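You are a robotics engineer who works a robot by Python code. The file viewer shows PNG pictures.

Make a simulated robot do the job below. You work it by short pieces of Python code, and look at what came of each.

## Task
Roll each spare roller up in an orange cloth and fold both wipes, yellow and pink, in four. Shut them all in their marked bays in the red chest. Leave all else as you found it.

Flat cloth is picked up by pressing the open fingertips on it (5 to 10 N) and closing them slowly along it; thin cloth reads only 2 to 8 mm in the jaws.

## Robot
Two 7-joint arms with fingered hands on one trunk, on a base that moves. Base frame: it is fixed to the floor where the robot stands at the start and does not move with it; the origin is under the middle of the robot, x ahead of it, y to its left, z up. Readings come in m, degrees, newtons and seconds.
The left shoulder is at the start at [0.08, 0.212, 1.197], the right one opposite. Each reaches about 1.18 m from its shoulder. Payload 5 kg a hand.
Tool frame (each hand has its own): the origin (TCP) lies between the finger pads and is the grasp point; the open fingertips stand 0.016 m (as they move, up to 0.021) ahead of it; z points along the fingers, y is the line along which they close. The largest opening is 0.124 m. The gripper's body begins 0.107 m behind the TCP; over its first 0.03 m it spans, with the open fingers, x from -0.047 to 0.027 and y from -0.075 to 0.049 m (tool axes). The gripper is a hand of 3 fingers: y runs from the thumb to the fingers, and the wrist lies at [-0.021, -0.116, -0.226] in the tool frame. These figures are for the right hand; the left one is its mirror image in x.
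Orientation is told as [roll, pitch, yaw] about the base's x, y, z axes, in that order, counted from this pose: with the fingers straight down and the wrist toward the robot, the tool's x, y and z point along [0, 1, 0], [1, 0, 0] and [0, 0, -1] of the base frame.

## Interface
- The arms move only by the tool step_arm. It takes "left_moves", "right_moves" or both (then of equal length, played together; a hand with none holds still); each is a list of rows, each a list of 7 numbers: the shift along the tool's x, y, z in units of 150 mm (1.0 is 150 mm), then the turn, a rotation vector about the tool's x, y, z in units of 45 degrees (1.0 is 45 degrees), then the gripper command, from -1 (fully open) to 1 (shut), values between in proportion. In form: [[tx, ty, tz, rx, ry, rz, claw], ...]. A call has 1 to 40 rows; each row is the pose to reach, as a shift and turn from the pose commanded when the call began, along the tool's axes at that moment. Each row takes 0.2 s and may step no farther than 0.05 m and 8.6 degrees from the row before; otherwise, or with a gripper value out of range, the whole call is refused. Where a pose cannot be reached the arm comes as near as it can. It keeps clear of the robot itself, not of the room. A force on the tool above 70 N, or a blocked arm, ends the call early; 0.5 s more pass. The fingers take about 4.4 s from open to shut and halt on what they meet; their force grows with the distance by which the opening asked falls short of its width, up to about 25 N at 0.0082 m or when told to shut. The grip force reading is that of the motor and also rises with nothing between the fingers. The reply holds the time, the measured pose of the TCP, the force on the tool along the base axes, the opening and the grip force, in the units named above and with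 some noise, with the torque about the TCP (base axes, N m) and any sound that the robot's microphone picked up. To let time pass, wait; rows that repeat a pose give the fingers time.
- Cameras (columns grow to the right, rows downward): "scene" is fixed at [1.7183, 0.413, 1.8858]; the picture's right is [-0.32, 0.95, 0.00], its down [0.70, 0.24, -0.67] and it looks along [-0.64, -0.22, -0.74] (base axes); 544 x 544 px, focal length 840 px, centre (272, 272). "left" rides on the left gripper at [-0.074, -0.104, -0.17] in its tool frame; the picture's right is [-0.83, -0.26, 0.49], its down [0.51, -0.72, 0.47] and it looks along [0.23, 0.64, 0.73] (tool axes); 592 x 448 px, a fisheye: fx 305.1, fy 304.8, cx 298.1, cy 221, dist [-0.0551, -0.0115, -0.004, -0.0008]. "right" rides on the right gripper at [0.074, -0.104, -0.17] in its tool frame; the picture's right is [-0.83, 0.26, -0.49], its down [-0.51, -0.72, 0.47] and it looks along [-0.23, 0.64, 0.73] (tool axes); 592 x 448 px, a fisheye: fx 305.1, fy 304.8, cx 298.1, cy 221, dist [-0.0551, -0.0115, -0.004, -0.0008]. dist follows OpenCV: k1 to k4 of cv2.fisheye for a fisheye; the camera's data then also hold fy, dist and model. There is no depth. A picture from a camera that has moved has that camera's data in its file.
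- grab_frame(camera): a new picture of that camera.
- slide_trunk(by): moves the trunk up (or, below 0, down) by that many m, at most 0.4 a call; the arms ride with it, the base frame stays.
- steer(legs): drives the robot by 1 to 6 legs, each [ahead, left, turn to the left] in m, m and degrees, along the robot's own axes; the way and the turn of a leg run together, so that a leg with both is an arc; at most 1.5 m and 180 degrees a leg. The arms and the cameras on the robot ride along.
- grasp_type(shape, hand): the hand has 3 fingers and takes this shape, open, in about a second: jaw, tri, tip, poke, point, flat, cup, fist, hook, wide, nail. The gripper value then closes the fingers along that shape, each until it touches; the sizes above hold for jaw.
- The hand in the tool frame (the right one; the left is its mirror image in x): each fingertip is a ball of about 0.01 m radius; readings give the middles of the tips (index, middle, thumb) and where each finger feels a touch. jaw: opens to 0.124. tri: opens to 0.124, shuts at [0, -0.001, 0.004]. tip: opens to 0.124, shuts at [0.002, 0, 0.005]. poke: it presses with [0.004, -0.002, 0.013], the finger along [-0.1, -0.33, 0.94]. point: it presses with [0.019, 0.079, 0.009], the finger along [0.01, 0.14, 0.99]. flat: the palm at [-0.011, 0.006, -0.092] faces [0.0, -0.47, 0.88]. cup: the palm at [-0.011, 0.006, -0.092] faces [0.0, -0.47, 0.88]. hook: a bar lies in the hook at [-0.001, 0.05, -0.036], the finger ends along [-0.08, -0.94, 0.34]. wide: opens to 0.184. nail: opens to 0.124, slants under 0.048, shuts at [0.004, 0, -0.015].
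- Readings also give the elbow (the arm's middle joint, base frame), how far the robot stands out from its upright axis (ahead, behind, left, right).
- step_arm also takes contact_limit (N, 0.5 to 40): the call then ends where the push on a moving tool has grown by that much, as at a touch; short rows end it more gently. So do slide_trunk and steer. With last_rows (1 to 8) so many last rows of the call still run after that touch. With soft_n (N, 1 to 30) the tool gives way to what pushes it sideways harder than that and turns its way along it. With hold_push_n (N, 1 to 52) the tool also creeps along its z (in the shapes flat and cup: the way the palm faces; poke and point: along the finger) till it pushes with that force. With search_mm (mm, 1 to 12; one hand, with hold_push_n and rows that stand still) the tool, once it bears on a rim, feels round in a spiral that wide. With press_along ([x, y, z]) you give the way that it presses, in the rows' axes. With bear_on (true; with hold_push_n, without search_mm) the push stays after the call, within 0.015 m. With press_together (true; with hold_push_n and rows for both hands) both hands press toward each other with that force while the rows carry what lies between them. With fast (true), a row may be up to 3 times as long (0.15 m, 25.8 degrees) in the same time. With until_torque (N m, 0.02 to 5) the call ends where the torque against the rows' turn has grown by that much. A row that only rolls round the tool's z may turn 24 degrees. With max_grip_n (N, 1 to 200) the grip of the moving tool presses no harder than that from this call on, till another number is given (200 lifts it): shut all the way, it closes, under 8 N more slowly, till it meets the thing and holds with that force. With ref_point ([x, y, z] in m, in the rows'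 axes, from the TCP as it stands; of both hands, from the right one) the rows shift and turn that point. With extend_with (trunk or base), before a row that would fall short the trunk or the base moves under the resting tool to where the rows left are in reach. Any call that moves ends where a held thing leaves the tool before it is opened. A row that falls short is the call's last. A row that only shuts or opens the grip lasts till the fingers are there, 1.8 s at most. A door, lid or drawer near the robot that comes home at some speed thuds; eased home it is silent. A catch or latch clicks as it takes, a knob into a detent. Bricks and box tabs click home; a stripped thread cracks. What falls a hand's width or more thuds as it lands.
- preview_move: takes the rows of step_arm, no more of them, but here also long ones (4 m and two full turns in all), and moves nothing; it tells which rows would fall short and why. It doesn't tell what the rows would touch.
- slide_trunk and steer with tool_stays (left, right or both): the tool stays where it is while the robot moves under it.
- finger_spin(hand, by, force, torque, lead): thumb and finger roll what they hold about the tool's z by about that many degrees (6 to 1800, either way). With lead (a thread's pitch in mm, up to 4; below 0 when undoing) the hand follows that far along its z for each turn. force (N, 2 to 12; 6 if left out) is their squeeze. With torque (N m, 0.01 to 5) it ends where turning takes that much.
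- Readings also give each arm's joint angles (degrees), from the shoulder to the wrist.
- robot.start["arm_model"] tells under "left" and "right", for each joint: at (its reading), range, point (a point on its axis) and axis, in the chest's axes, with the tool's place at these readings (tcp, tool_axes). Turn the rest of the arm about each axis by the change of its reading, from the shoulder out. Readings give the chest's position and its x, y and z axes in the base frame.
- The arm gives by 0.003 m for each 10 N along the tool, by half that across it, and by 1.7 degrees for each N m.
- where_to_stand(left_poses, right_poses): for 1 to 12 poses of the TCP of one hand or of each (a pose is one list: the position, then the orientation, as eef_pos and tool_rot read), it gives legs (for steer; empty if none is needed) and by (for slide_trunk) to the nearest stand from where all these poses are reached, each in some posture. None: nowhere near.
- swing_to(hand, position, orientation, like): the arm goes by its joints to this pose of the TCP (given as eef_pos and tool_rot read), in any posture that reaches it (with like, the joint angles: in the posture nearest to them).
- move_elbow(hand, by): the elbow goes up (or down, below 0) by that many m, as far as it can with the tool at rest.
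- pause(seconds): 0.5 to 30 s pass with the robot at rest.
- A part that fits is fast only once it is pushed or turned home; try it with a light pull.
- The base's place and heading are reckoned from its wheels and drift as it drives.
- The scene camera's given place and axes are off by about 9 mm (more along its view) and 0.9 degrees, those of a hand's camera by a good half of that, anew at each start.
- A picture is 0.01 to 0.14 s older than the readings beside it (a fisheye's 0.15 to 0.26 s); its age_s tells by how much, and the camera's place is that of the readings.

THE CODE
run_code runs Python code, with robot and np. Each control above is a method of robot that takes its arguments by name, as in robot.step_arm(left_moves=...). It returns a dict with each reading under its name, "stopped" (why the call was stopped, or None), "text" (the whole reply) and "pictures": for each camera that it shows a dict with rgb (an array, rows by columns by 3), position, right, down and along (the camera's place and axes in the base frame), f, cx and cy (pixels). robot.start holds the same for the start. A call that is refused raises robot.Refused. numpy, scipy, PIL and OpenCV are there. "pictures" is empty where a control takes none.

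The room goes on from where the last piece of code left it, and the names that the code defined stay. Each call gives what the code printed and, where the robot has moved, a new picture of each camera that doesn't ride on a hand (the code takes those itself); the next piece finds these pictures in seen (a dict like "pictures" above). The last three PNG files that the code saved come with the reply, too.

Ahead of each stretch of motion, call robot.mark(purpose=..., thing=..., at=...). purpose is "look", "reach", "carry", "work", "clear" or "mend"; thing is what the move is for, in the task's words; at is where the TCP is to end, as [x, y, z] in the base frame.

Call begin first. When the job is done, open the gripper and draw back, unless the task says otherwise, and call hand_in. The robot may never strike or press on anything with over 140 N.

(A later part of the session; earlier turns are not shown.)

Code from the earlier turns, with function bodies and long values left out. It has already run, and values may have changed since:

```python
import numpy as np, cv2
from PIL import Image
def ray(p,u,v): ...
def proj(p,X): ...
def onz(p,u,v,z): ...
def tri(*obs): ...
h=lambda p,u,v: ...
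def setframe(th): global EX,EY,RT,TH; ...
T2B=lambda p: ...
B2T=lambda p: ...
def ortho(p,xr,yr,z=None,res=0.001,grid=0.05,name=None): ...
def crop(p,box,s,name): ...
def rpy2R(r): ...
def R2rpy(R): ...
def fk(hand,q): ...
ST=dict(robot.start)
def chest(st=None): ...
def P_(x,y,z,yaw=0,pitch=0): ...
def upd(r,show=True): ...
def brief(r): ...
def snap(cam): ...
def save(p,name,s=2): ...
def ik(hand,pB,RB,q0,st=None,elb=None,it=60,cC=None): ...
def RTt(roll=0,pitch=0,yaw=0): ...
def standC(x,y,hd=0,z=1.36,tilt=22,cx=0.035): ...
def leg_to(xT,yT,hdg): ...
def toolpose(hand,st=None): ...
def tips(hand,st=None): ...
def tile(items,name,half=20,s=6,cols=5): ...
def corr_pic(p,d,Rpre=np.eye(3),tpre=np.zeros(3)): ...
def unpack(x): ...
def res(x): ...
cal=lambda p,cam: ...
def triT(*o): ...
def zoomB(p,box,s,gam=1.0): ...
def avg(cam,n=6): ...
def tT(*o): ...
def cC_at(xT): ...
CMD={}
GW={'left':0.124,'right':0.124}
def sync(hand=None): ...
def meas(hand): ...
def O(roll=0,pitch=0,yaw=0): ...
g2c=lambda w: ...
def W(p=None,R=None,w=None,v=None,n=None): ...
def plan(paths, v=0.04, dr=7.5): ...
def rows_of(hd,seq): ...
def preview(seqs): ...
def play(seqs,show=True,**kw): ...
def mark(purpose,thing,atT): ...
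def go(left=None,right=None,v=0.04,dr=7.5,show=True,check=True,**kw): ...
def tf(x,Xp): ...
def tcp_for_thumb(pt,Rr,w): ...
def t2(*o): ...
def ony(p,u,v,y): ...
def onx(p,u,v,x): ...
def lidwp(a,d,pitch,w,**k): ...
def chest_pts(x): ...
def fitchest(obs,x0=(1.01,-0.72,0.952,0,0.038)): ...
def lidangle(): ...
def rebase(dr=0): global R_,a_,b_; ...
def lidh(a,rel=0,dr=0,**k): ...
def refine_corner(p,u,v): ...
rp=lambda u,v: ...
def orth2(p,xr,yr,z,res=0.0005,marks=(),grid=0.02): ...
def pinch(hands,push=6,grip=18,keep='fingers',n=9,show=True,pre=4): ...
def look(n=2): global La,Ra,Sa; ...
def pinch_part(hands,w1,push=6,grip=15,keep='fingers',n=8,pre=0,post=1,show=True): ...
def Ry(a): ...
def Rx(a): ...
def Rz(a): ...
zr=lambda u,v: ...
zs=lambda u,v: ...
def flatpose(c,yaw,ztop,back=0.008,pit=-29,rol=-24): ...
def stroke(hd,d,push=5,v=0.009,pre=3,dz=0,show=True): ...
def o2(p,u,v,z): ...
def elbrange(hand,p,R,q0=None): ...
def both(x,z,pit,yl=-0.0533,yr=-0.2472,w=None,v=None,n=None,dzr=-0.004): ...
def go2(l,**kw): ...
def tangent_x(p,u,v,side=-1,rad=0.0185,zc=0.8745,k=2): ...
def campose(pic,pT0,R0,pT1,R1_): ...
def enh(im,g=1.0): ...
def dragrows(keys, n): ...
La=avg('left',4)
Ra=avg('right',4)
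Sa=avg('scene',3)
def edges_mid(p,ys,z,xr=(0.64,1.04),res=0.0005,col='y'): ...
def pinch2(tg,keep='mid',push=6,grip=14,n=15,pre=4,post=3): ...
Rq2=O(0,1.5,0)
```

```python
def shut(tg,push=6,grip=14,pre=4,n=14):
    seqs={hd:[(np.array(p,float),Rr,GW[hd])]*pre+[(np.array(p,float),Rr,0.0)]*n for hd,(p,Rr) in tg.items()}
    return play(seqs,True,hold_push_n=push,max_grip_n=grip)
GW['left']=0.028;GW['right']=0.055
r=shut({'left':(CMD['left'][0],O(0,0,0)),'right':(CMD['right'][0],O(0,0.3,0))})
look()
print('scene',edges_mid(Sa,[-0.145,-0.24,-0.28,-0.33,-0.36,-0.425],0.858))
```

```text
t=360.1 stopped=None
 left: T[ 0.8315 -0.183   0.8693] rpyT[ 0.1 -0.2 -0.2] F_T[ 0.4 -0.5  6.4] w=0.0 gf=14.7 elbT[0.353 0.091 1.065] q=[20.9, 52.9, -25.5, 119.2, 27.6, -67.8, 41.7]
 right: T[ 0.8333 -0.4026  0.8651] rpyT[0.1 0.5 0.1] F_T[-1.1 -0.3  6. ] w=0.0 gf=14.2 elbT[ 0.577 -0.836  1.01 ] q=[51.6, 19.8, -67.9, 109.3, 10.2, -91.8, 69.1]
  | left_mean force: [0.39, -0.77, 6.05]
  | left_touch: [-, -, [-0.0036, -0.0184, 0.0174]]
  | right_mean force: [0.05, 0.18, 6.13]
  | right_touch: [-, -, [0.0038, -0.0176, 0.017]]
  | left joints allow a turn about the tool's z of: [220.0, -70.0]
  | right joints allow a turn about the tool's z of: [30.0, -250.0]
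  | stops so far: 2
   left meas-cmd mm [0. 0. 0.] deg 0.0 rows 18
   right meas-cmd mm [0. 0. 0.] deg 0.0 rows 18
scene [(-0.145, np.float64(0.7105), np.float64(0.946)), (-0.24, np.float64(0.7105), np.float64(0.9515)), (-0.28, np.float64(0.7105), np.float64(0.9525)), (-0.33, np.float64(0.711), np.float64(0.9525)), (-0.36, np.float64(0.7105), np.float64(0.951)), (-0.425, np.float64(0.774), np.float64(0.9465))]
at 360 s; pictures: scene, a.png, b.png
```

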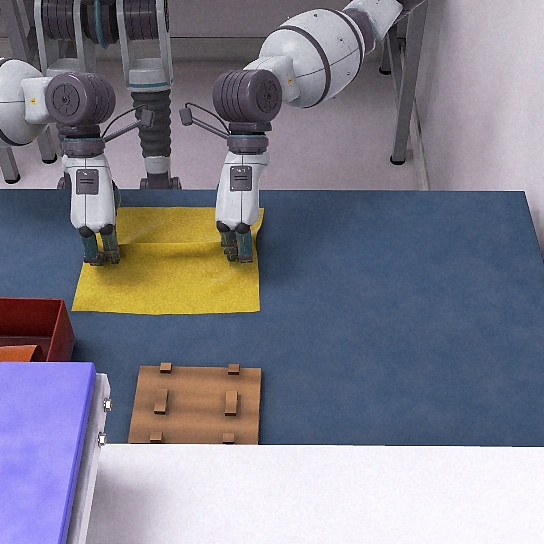

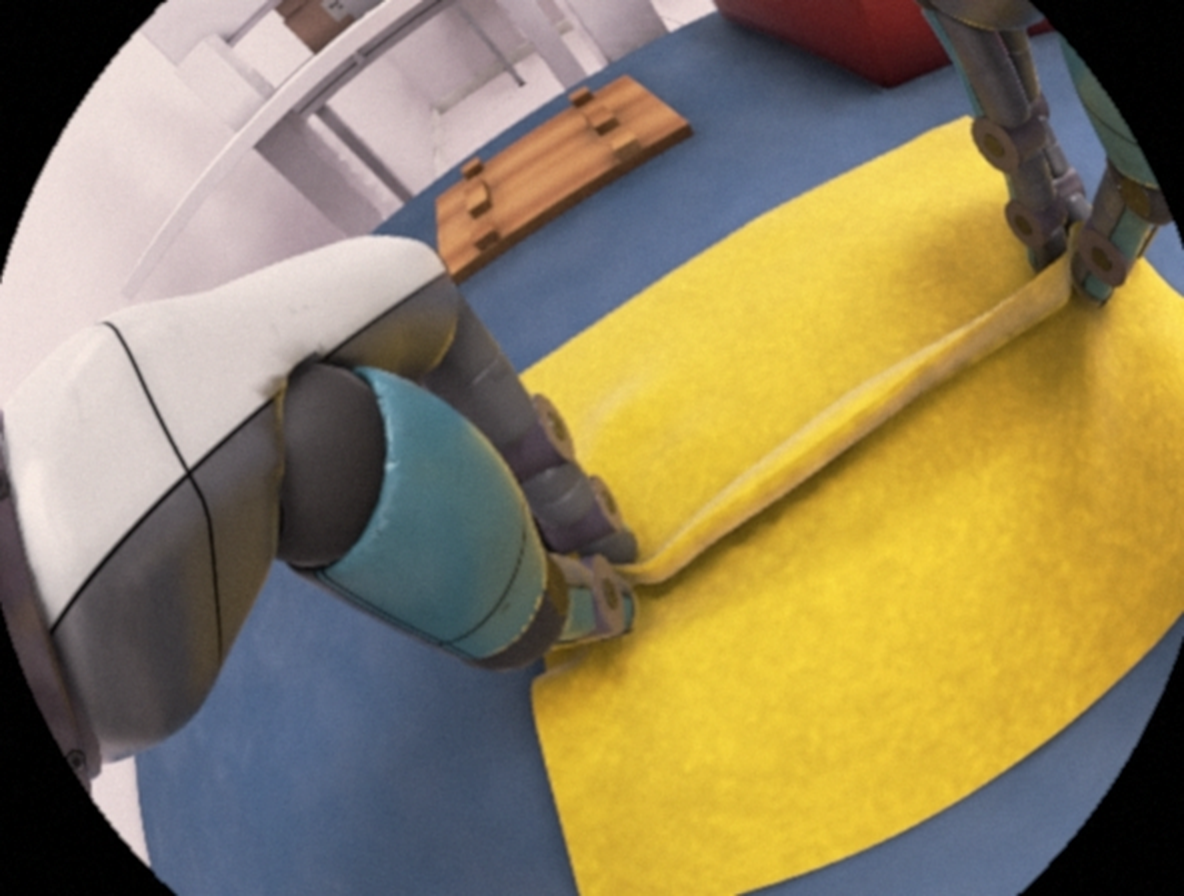

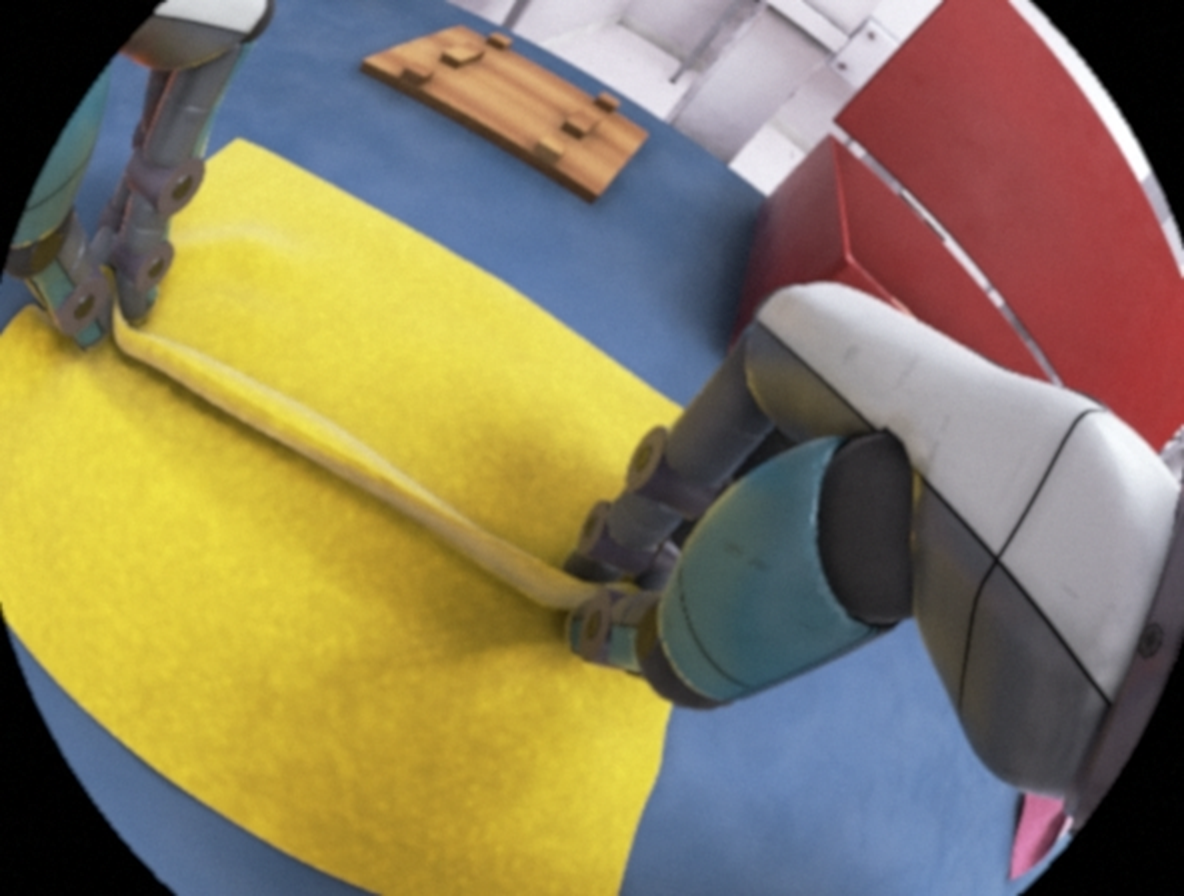

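```python
mark('work','yellow wipe',(0.85,-0.183,1.0))
sync()
def bothY(x,z,pit,w=None,v=None,n=None): return both(x,z,pit,yl=-0.183,yr=-0.4026,w=w,v=v,n=n)
r=go2([bothY(0.832,0.89,0,v=0.008),bothY(0.84,0.94,0,v=0.014),bothY(0.852,1.0,0,v=0.014)],max_grip_n=14)
look()
```

```text
t=362.8 stopped=None
 left: T[ 0.8533 -0.1819  0.9975] rpyT[0.1 0.  0.4] F_T[ 0.2 -0.5  0.2] w=0.0 gf=14.4 elbT[0.403 0.101 1.097] q=[31.8, 54.6, -22.2, 124.0, 37.7, -80.8, 40.7]
 right: T[ 0.8535 -0.403   0.9928] rpyT[0.1 0.  0. ] F_T[ 0.   0.4 -0.5] w=0.0 gf=14.0 elbT[ 0.625 -0.82   1.051] q=[59.1, 17.5, -61.6, 114.4, 17.5, -102.9, 65.7]
  | left joints allow a turn about the tool's z of: [220.0, -50.0]
  | right joints allow a turn about the tool's z of: [20.0, -250.0]
  | stops so far: 2
   left meas-cmd mm [ 1.3  1.1 -2.5] deg 0.4 rows 11
   right meas-cmd mm [ 0.5 -0.4 -3.2] deg 0.1 rows 11
at 364 s; pictures: scene, a.png, b.png
```

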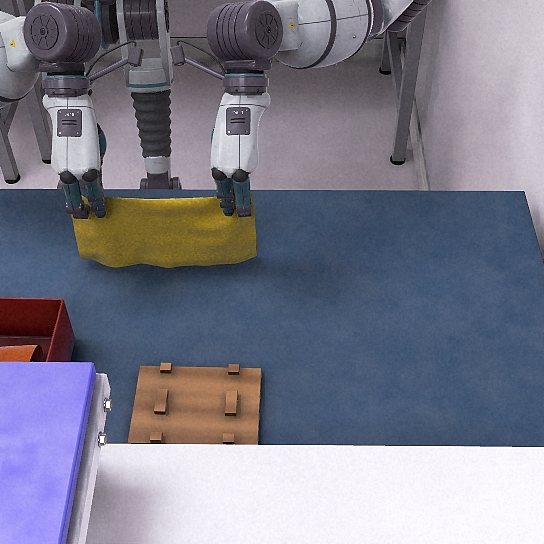

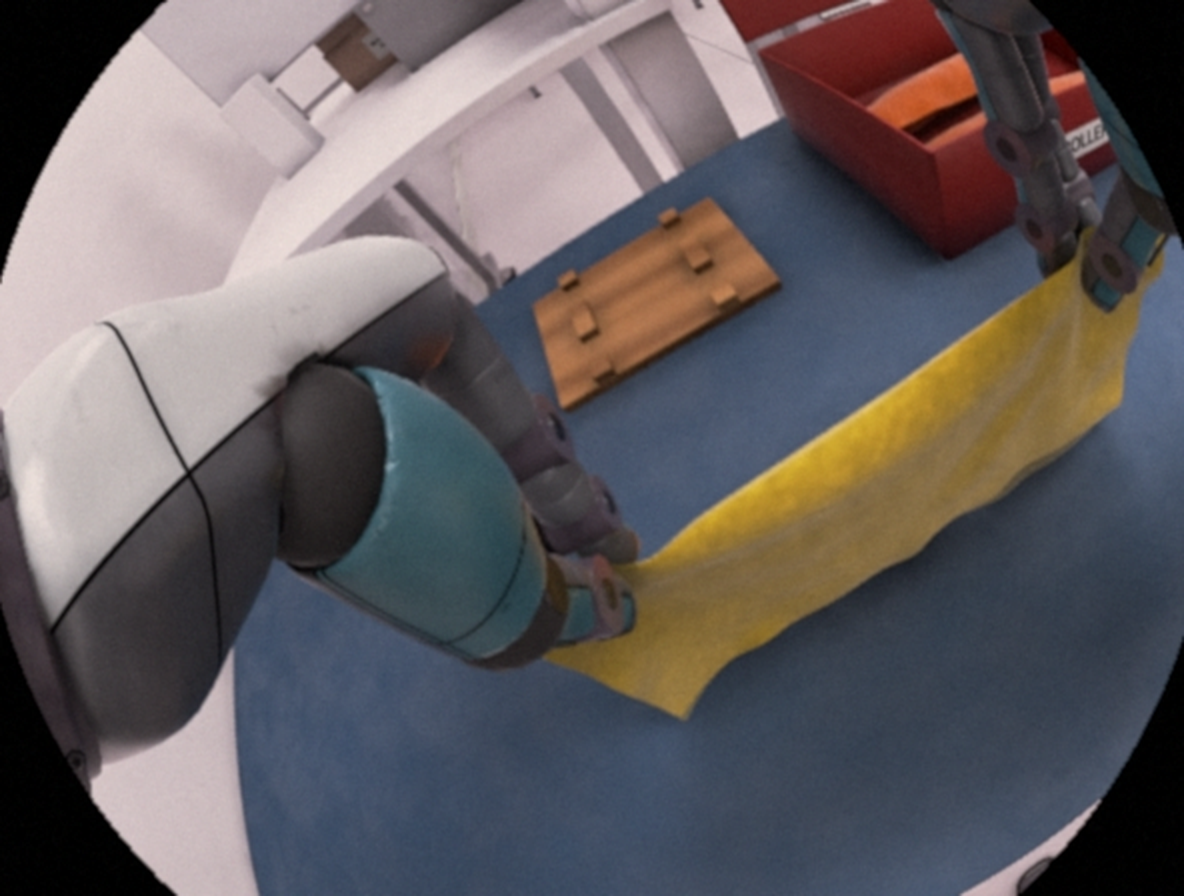

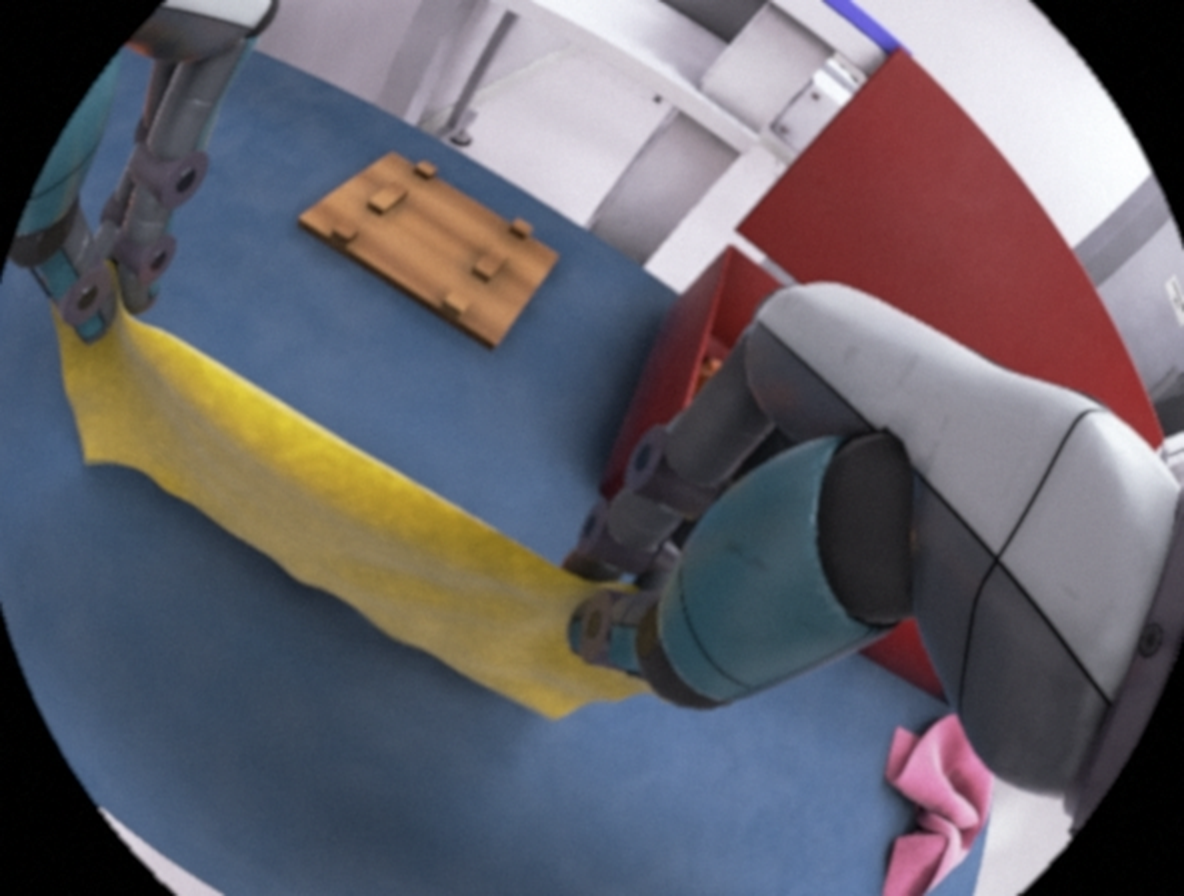

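```python
sync()
mark('work','yellow wipe',(0.718,-0.183,0.89))
r=go2([bothY(0.835,0.983,-4,v=0.012),bothY(0.79,0.94,-15,v=0.016),bothY(0.745,0.903,-26,v=0.016),bothY(0.718,0.890,-30,v=0.010)],max_grip_n=14)
look()
```

```text
t=366.9 stopped=None
 left: T[ 0.717  -0.183   0.8899] rpyT[ -0.2 -29.6  -0.2] F_T[-0.1 -0.5  0.3] w=0.0 gf=13.8 elbT[0.127 0.069 1.065] q=[-20.9, 47.2, -4.5, 134.9, -17.9, -39.6, 60.4]
 right: T[ 0.719  -0.403   0.8856] rpyT[ -0.2 -30.2   0.1] F_T[-0.2 -0.2 -0.9] w=0.0 gf=13.4 elbT[ 0.524 -0.864  0.982] q=[45.6, 23.7, -89.0, 124.1, -33.6, -98.2, 83.3]
  | left joints allow a turn about the tool's z of: [60.0, -70.0]
  | right joints allow a turn about the tool's z of: [80.0, -140.0]
  | stops so far: 2
   left meas-cmd mm [-1.   0.  -0.1] deg 0.5 rows 13
   right meas-cmd mm [ 0.  -0.4 -0.4] deg 0.3 rows 13
at 367 s; pictures: scene, a.png, b.png
```

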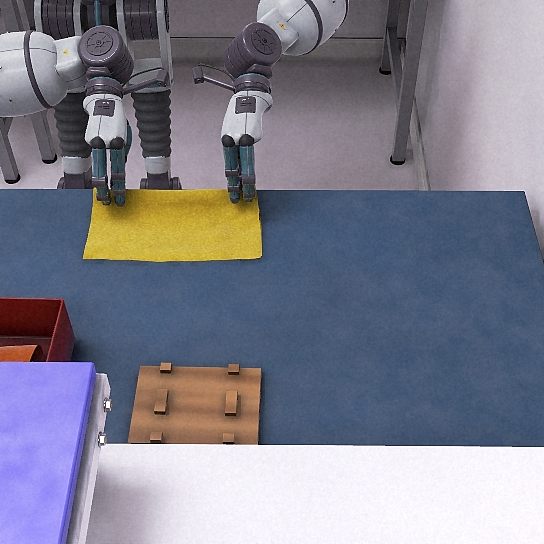

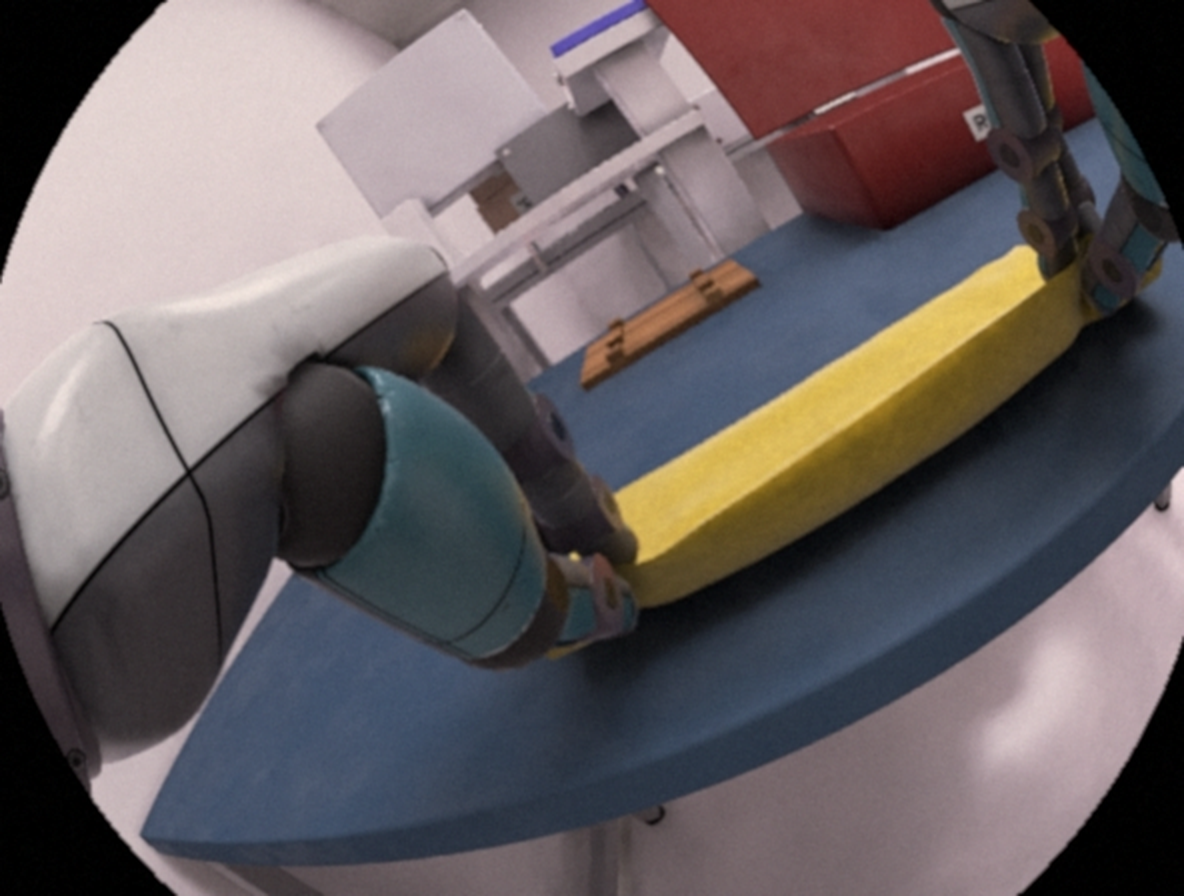

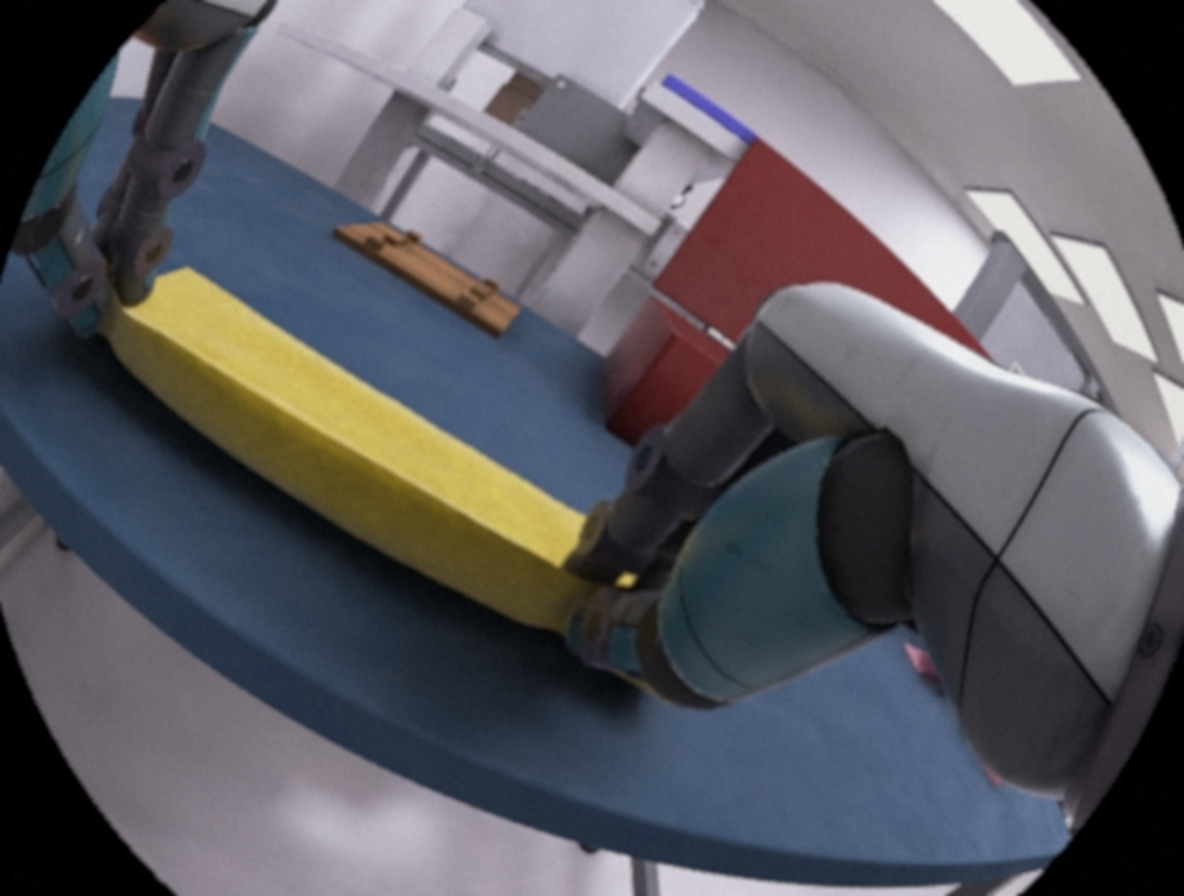

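```python
mark('clear','yellow wipe',(0.70,-0.183,0.95))
GW['left']=GW['right']=0.004
r=go2([bothY(0.713,0.893,-30,w=0.022,n=4),bothY(0.690,0.905,-28,w=0.028,v=0.009),bothY(0.685,0.945,-20,w=0.04,v=0.016)])
look()
Image.fromarray(orth2(Sa,(0.64,0.90),(-0.48,-0.10),0.86,res=0.0004,grid=0.02)).save('c.png')
```

```text
PREVIEW: left hand would fall short: row 10 (row 10: joint 4 at its end (1 is at the shoulder); short by 0.007 m and 1.0 degrees; no clear posture reaches the last pose from here; it does with the base -0.071 m ahead and 0.071 to the left; it does with the tool turned by [-4.0, 14.0, 0.0] degrees about the base axes; with extend_with the robot looks for a place from which the rows are in reach)
left fingertips at the last pose, as now bent (base frame): [[0.715, 0.016, 0.942], [0.706, 0.039, 0.942], [0.698, 0.019, 0.936]]
right fingertips at the last pose, as now bent (base frame): [[0.777, -0.177, 0.938], [0.781, -0.201, 0.937], [0.764, -0.19, 0.933]]
at 367 s; pictures: scene, a.png, b.png, c.png
```

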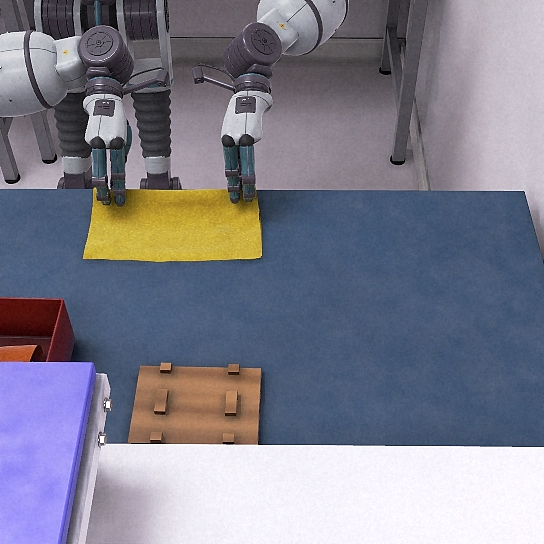

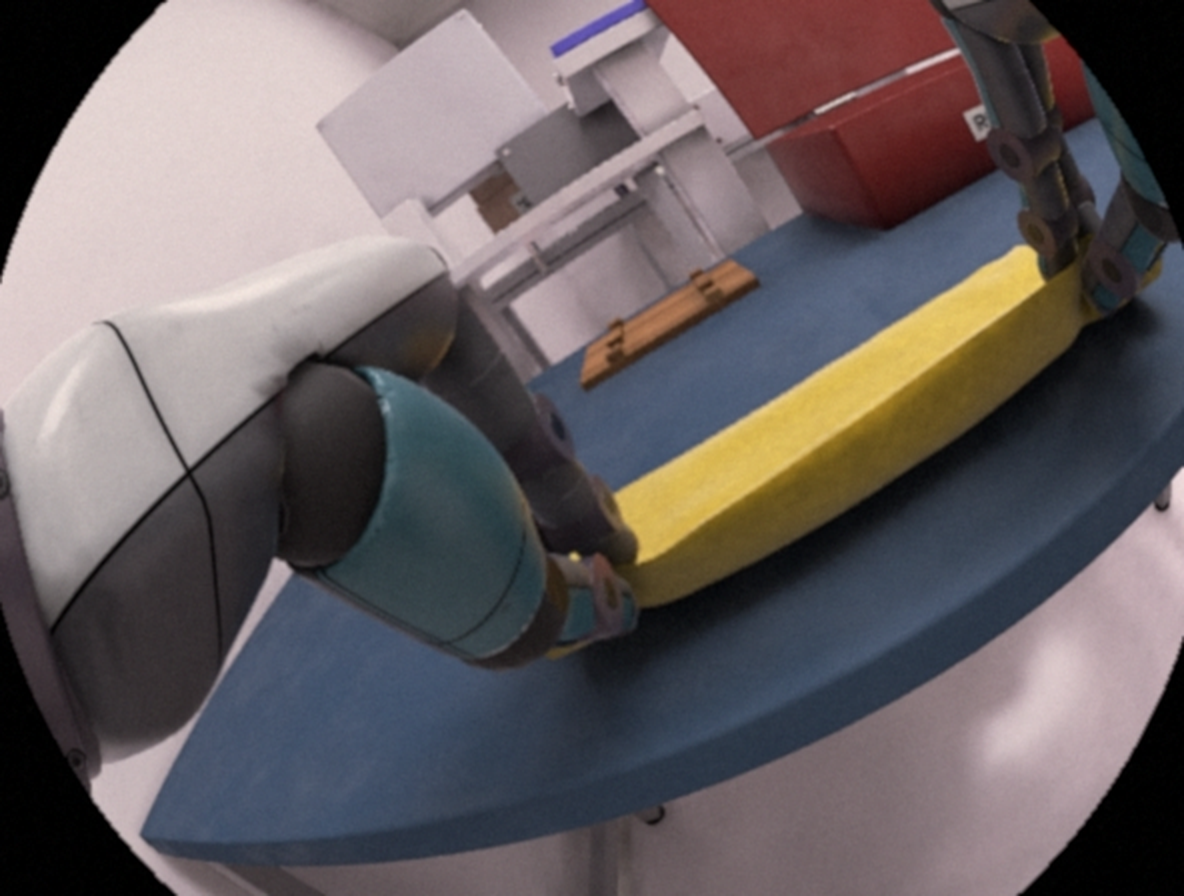

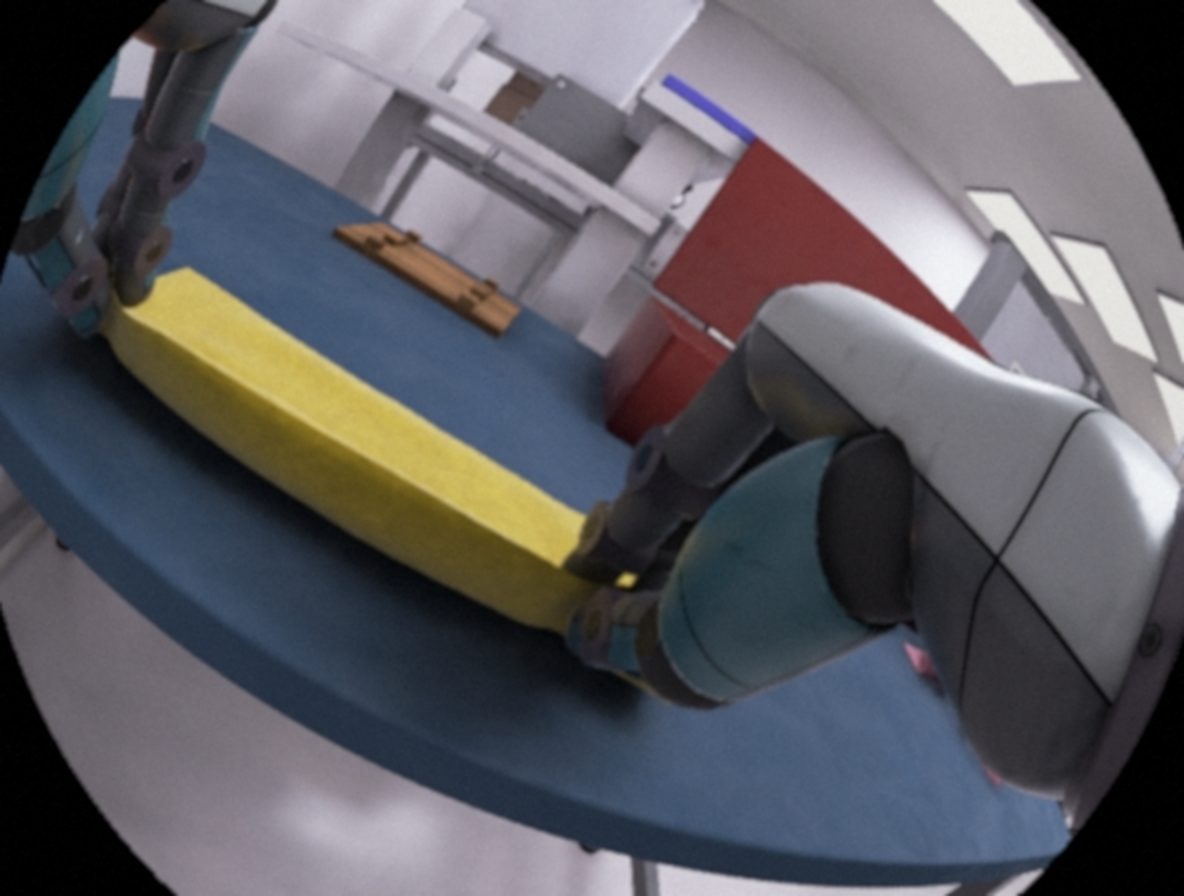

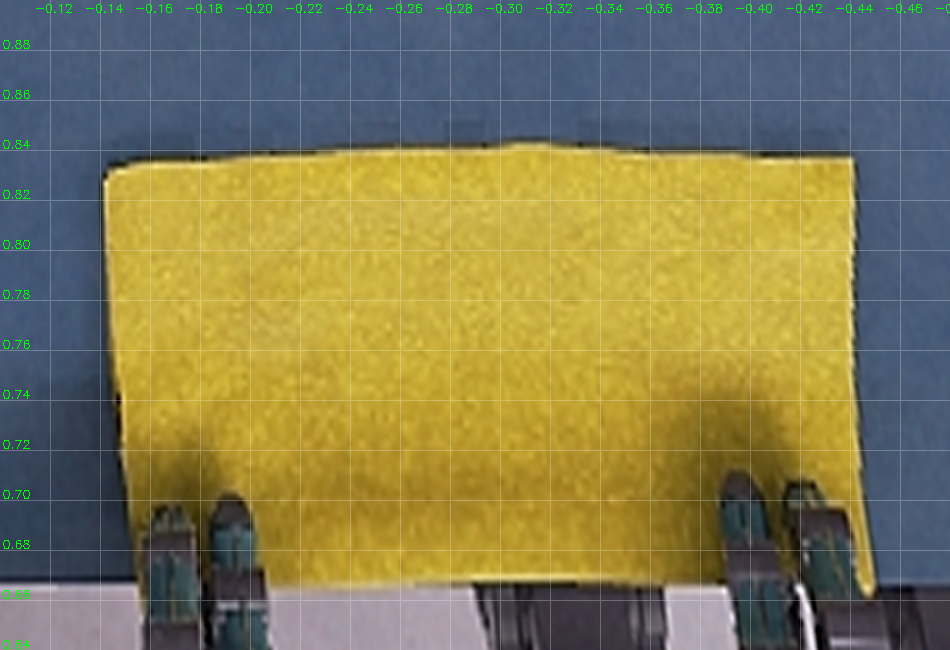

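```python
r=go2([bothY(0.713,0.893,-30,w=0.022,n=4),bothY(0.694,0.903,-24,w=0.028,v=0.008),bothY(0.70,0.945,-4,w=0.04,v=0.016)])
look()
Image.fromarray(orth2(Sa,(0.64,0.90),(-0.48,-0.10),0.86,res=0.0004,grid=0.02)).save('c.png')
```

```text
t=370.7 stopped=None
 left: T[ 0.6997 -0.1825  0.9444] rpyT[-0.4 -3.8  0.1] F_T[ 0.1 -0.4  0.6] w=0.0402 gf=0.0 elbT[0.26  0.158 1.164] q=[-2.8, 67.1, -9.7, 141.3, 24.0, -66.7, 56.1]
 right: T[ 0.701  -0.4028  0.9411] rpyT[-0.4 -4.1  0.1] F_T[ 0.3  0.3 -0.2] w=0.0402 gf=0.0 elbT[ 0.55  -0.83   0.987] q=[47.5, 19.3, -71.6, 130.0, 0.4, -110.1, 72.4]
  | left joints allow a turn about the tool's z of: [250.0, -50.0]
  | right joints allow a turn about the tool's z of: [0.0, -280.0]
  | stops so far: 2
   left meas-cmd mm [-0.3  0.5 -0.6] deg 0.5 rows 10
   right meas-cmd mm [-0.  -0.2  0.1] deg 0.4 rows 10
at 371 s; pictures: scene, a.png, b.png, c.png
```

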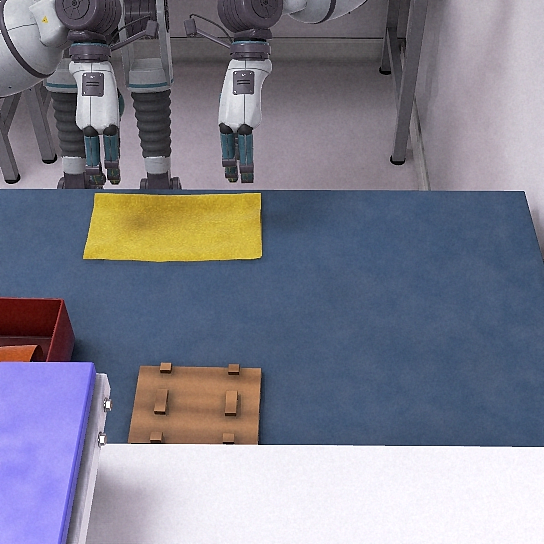

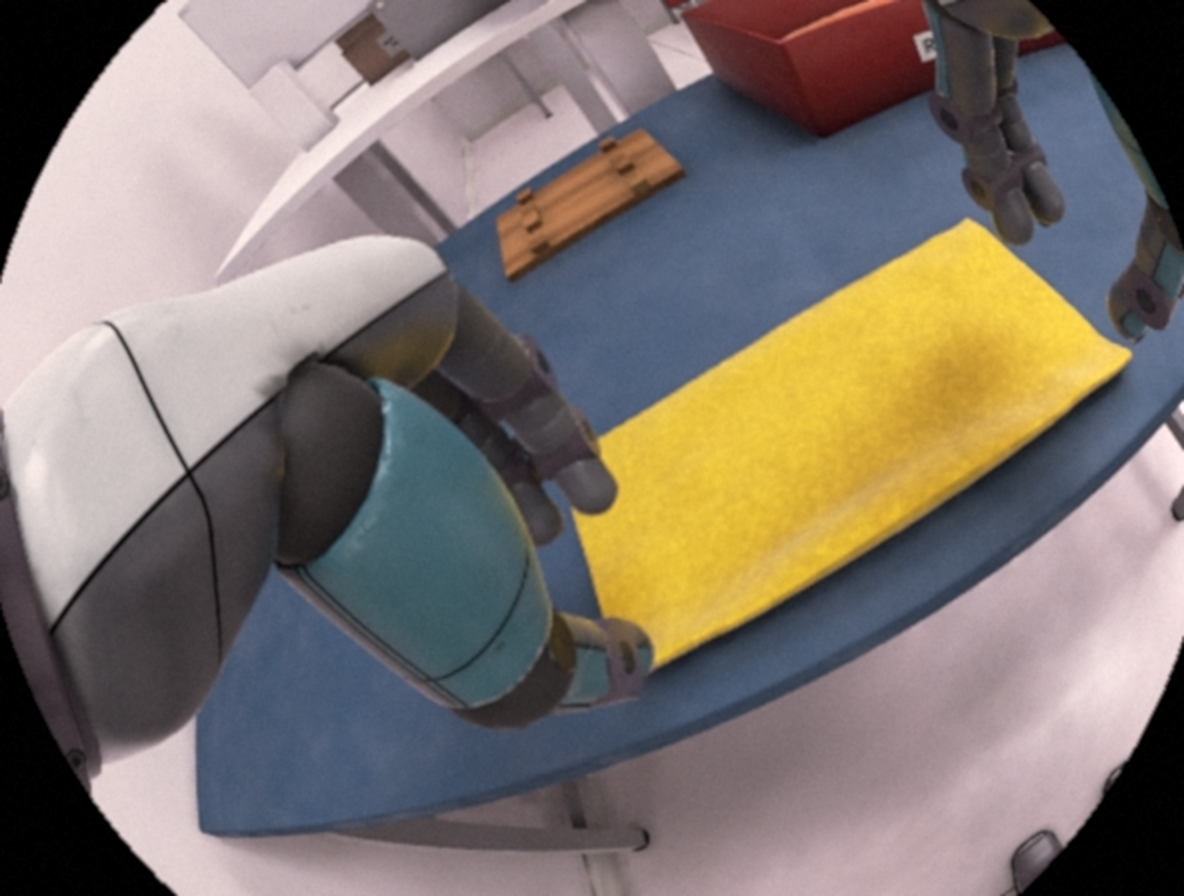

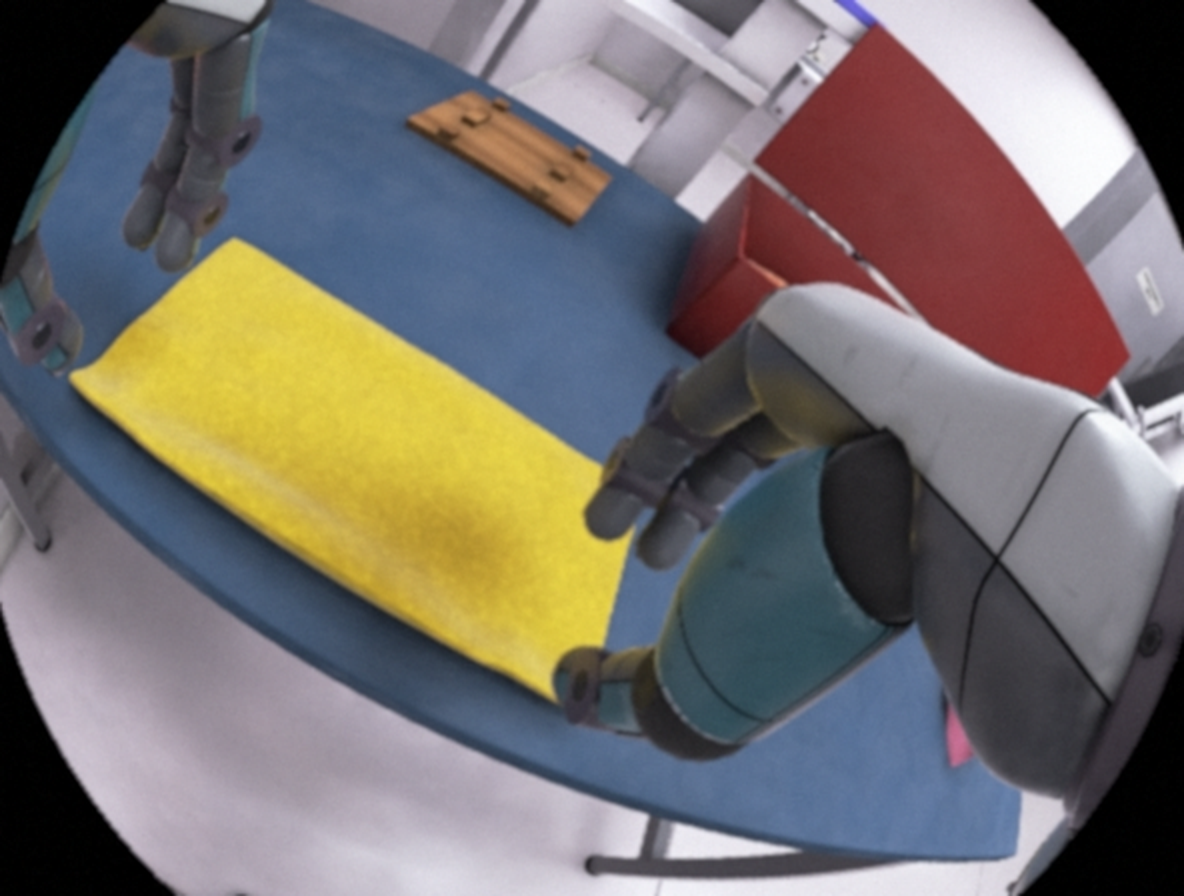

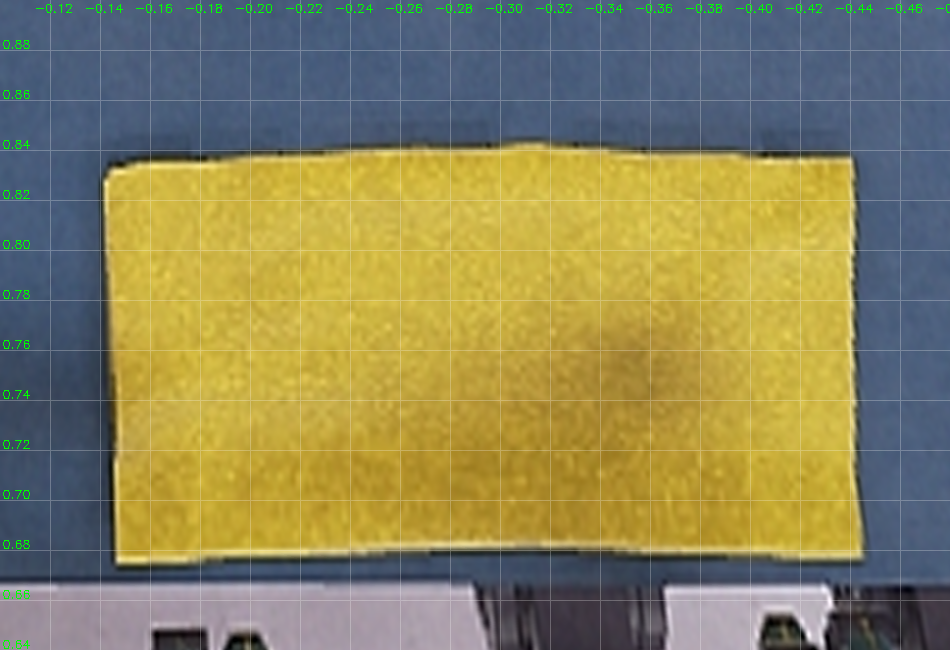

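```python
print(tT((La,565,176.5),(Sa,95,193.5)),tT((Ra,35,188),(Sa,261,193)),tT((La,484,109),(Sa,83.5,258.5)),tT((Ra,117.5,118.5),(Sa,262,256.5)))
mark('reach','middle of the yellow wipe',(0.762,-0.292,0.87))
R90=Rz(90)@O(0,0.3,0)
r=go(left=[W((0.72,-0.13,0.955),O(0,0,0)),W((0.75,-0.07,0.965),Rz(-15)@O(0,0,0)),W()],
     right=[W((0.735,-0.36,0.94),Rz(45)@O(0,0,0),w=0.062),W((0.761,-0.295,0.915),R90,w=0.08),W((0.762,-0.292,0.879),R90,v=0.012)])
look(3)
print([np.round(B2T(t),4) for t in tips('right')])
Image.fromarray(np.vstack([orth2(Sa,(0.66,0.86),(-0.48,-0.10),0.86,res=0.0005,grid=0.02,marks=[B2T(t)[:2] for t in tips('right')]),orth2(Ra,(0.66,0.86),(-0.48,-0.10),0.856,res=0.0005,grid=0.02,marks=[B2T(t)[:2] for t in tips('right')])])).save('c.png')
```

```text
(array([ 0.6854, -0.4425,  0.8668]), [0.0011, 0.0011]) (array([ 0.6838, -0.1473,  0.8649]), [0.0029, 0.0029]) (array([ 0.8313, -0.4428,  0.8551]), [0.0022, 0.0022]) (array([ 0.8287, -0.145 ,  0.8546]), [0.005, 0.005])
t=375.0 stopped=None
 left: T[ 0.7494 -0.07    0.9641] rpyT[ -0.4   0.1 -14.9] F_T[ 0.  -0.5  0.6] w=0.0402 gf=0.1 elbT[0.266 0.193 1.284] q=[-22.8, 80.9, 16.1, 125.9, 56.8, -44.7, 26.7]
 right: T[ 0.7619 -0.2923  0.8786] rpyT[ 0.1  0.6 89.8] F_T[ 0.2  0.3 -0.1] w=0.0777 gf=0.0 elbT[ 0.65  -0.828  1.088] q=[65.8, 19.0, -78.0, 100.8, 65.3, -59.5, -15.5]
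  | left joints allow a turn about the tool's z of: [200.0, -130.0]
  | right joints allow a turn about the tool's z of: [110.0, -170.0]
  | stops so far: 2
   left meas-cmd mm [-0.6  0.  -0.9] deg 0.4 rows 16
   right meas-cmd mm [-0.1 -0.3 -0.4] deg 0.4 rows 16
[array([ 0.753 , -0.2434,  0.8725]), array([ 0.7784, -0.2431,  0.8735]), array([ 0.7618, -0.3431,  0.8761])]
at 375 s; pictures: scene, a.png, b.png, c.png
```

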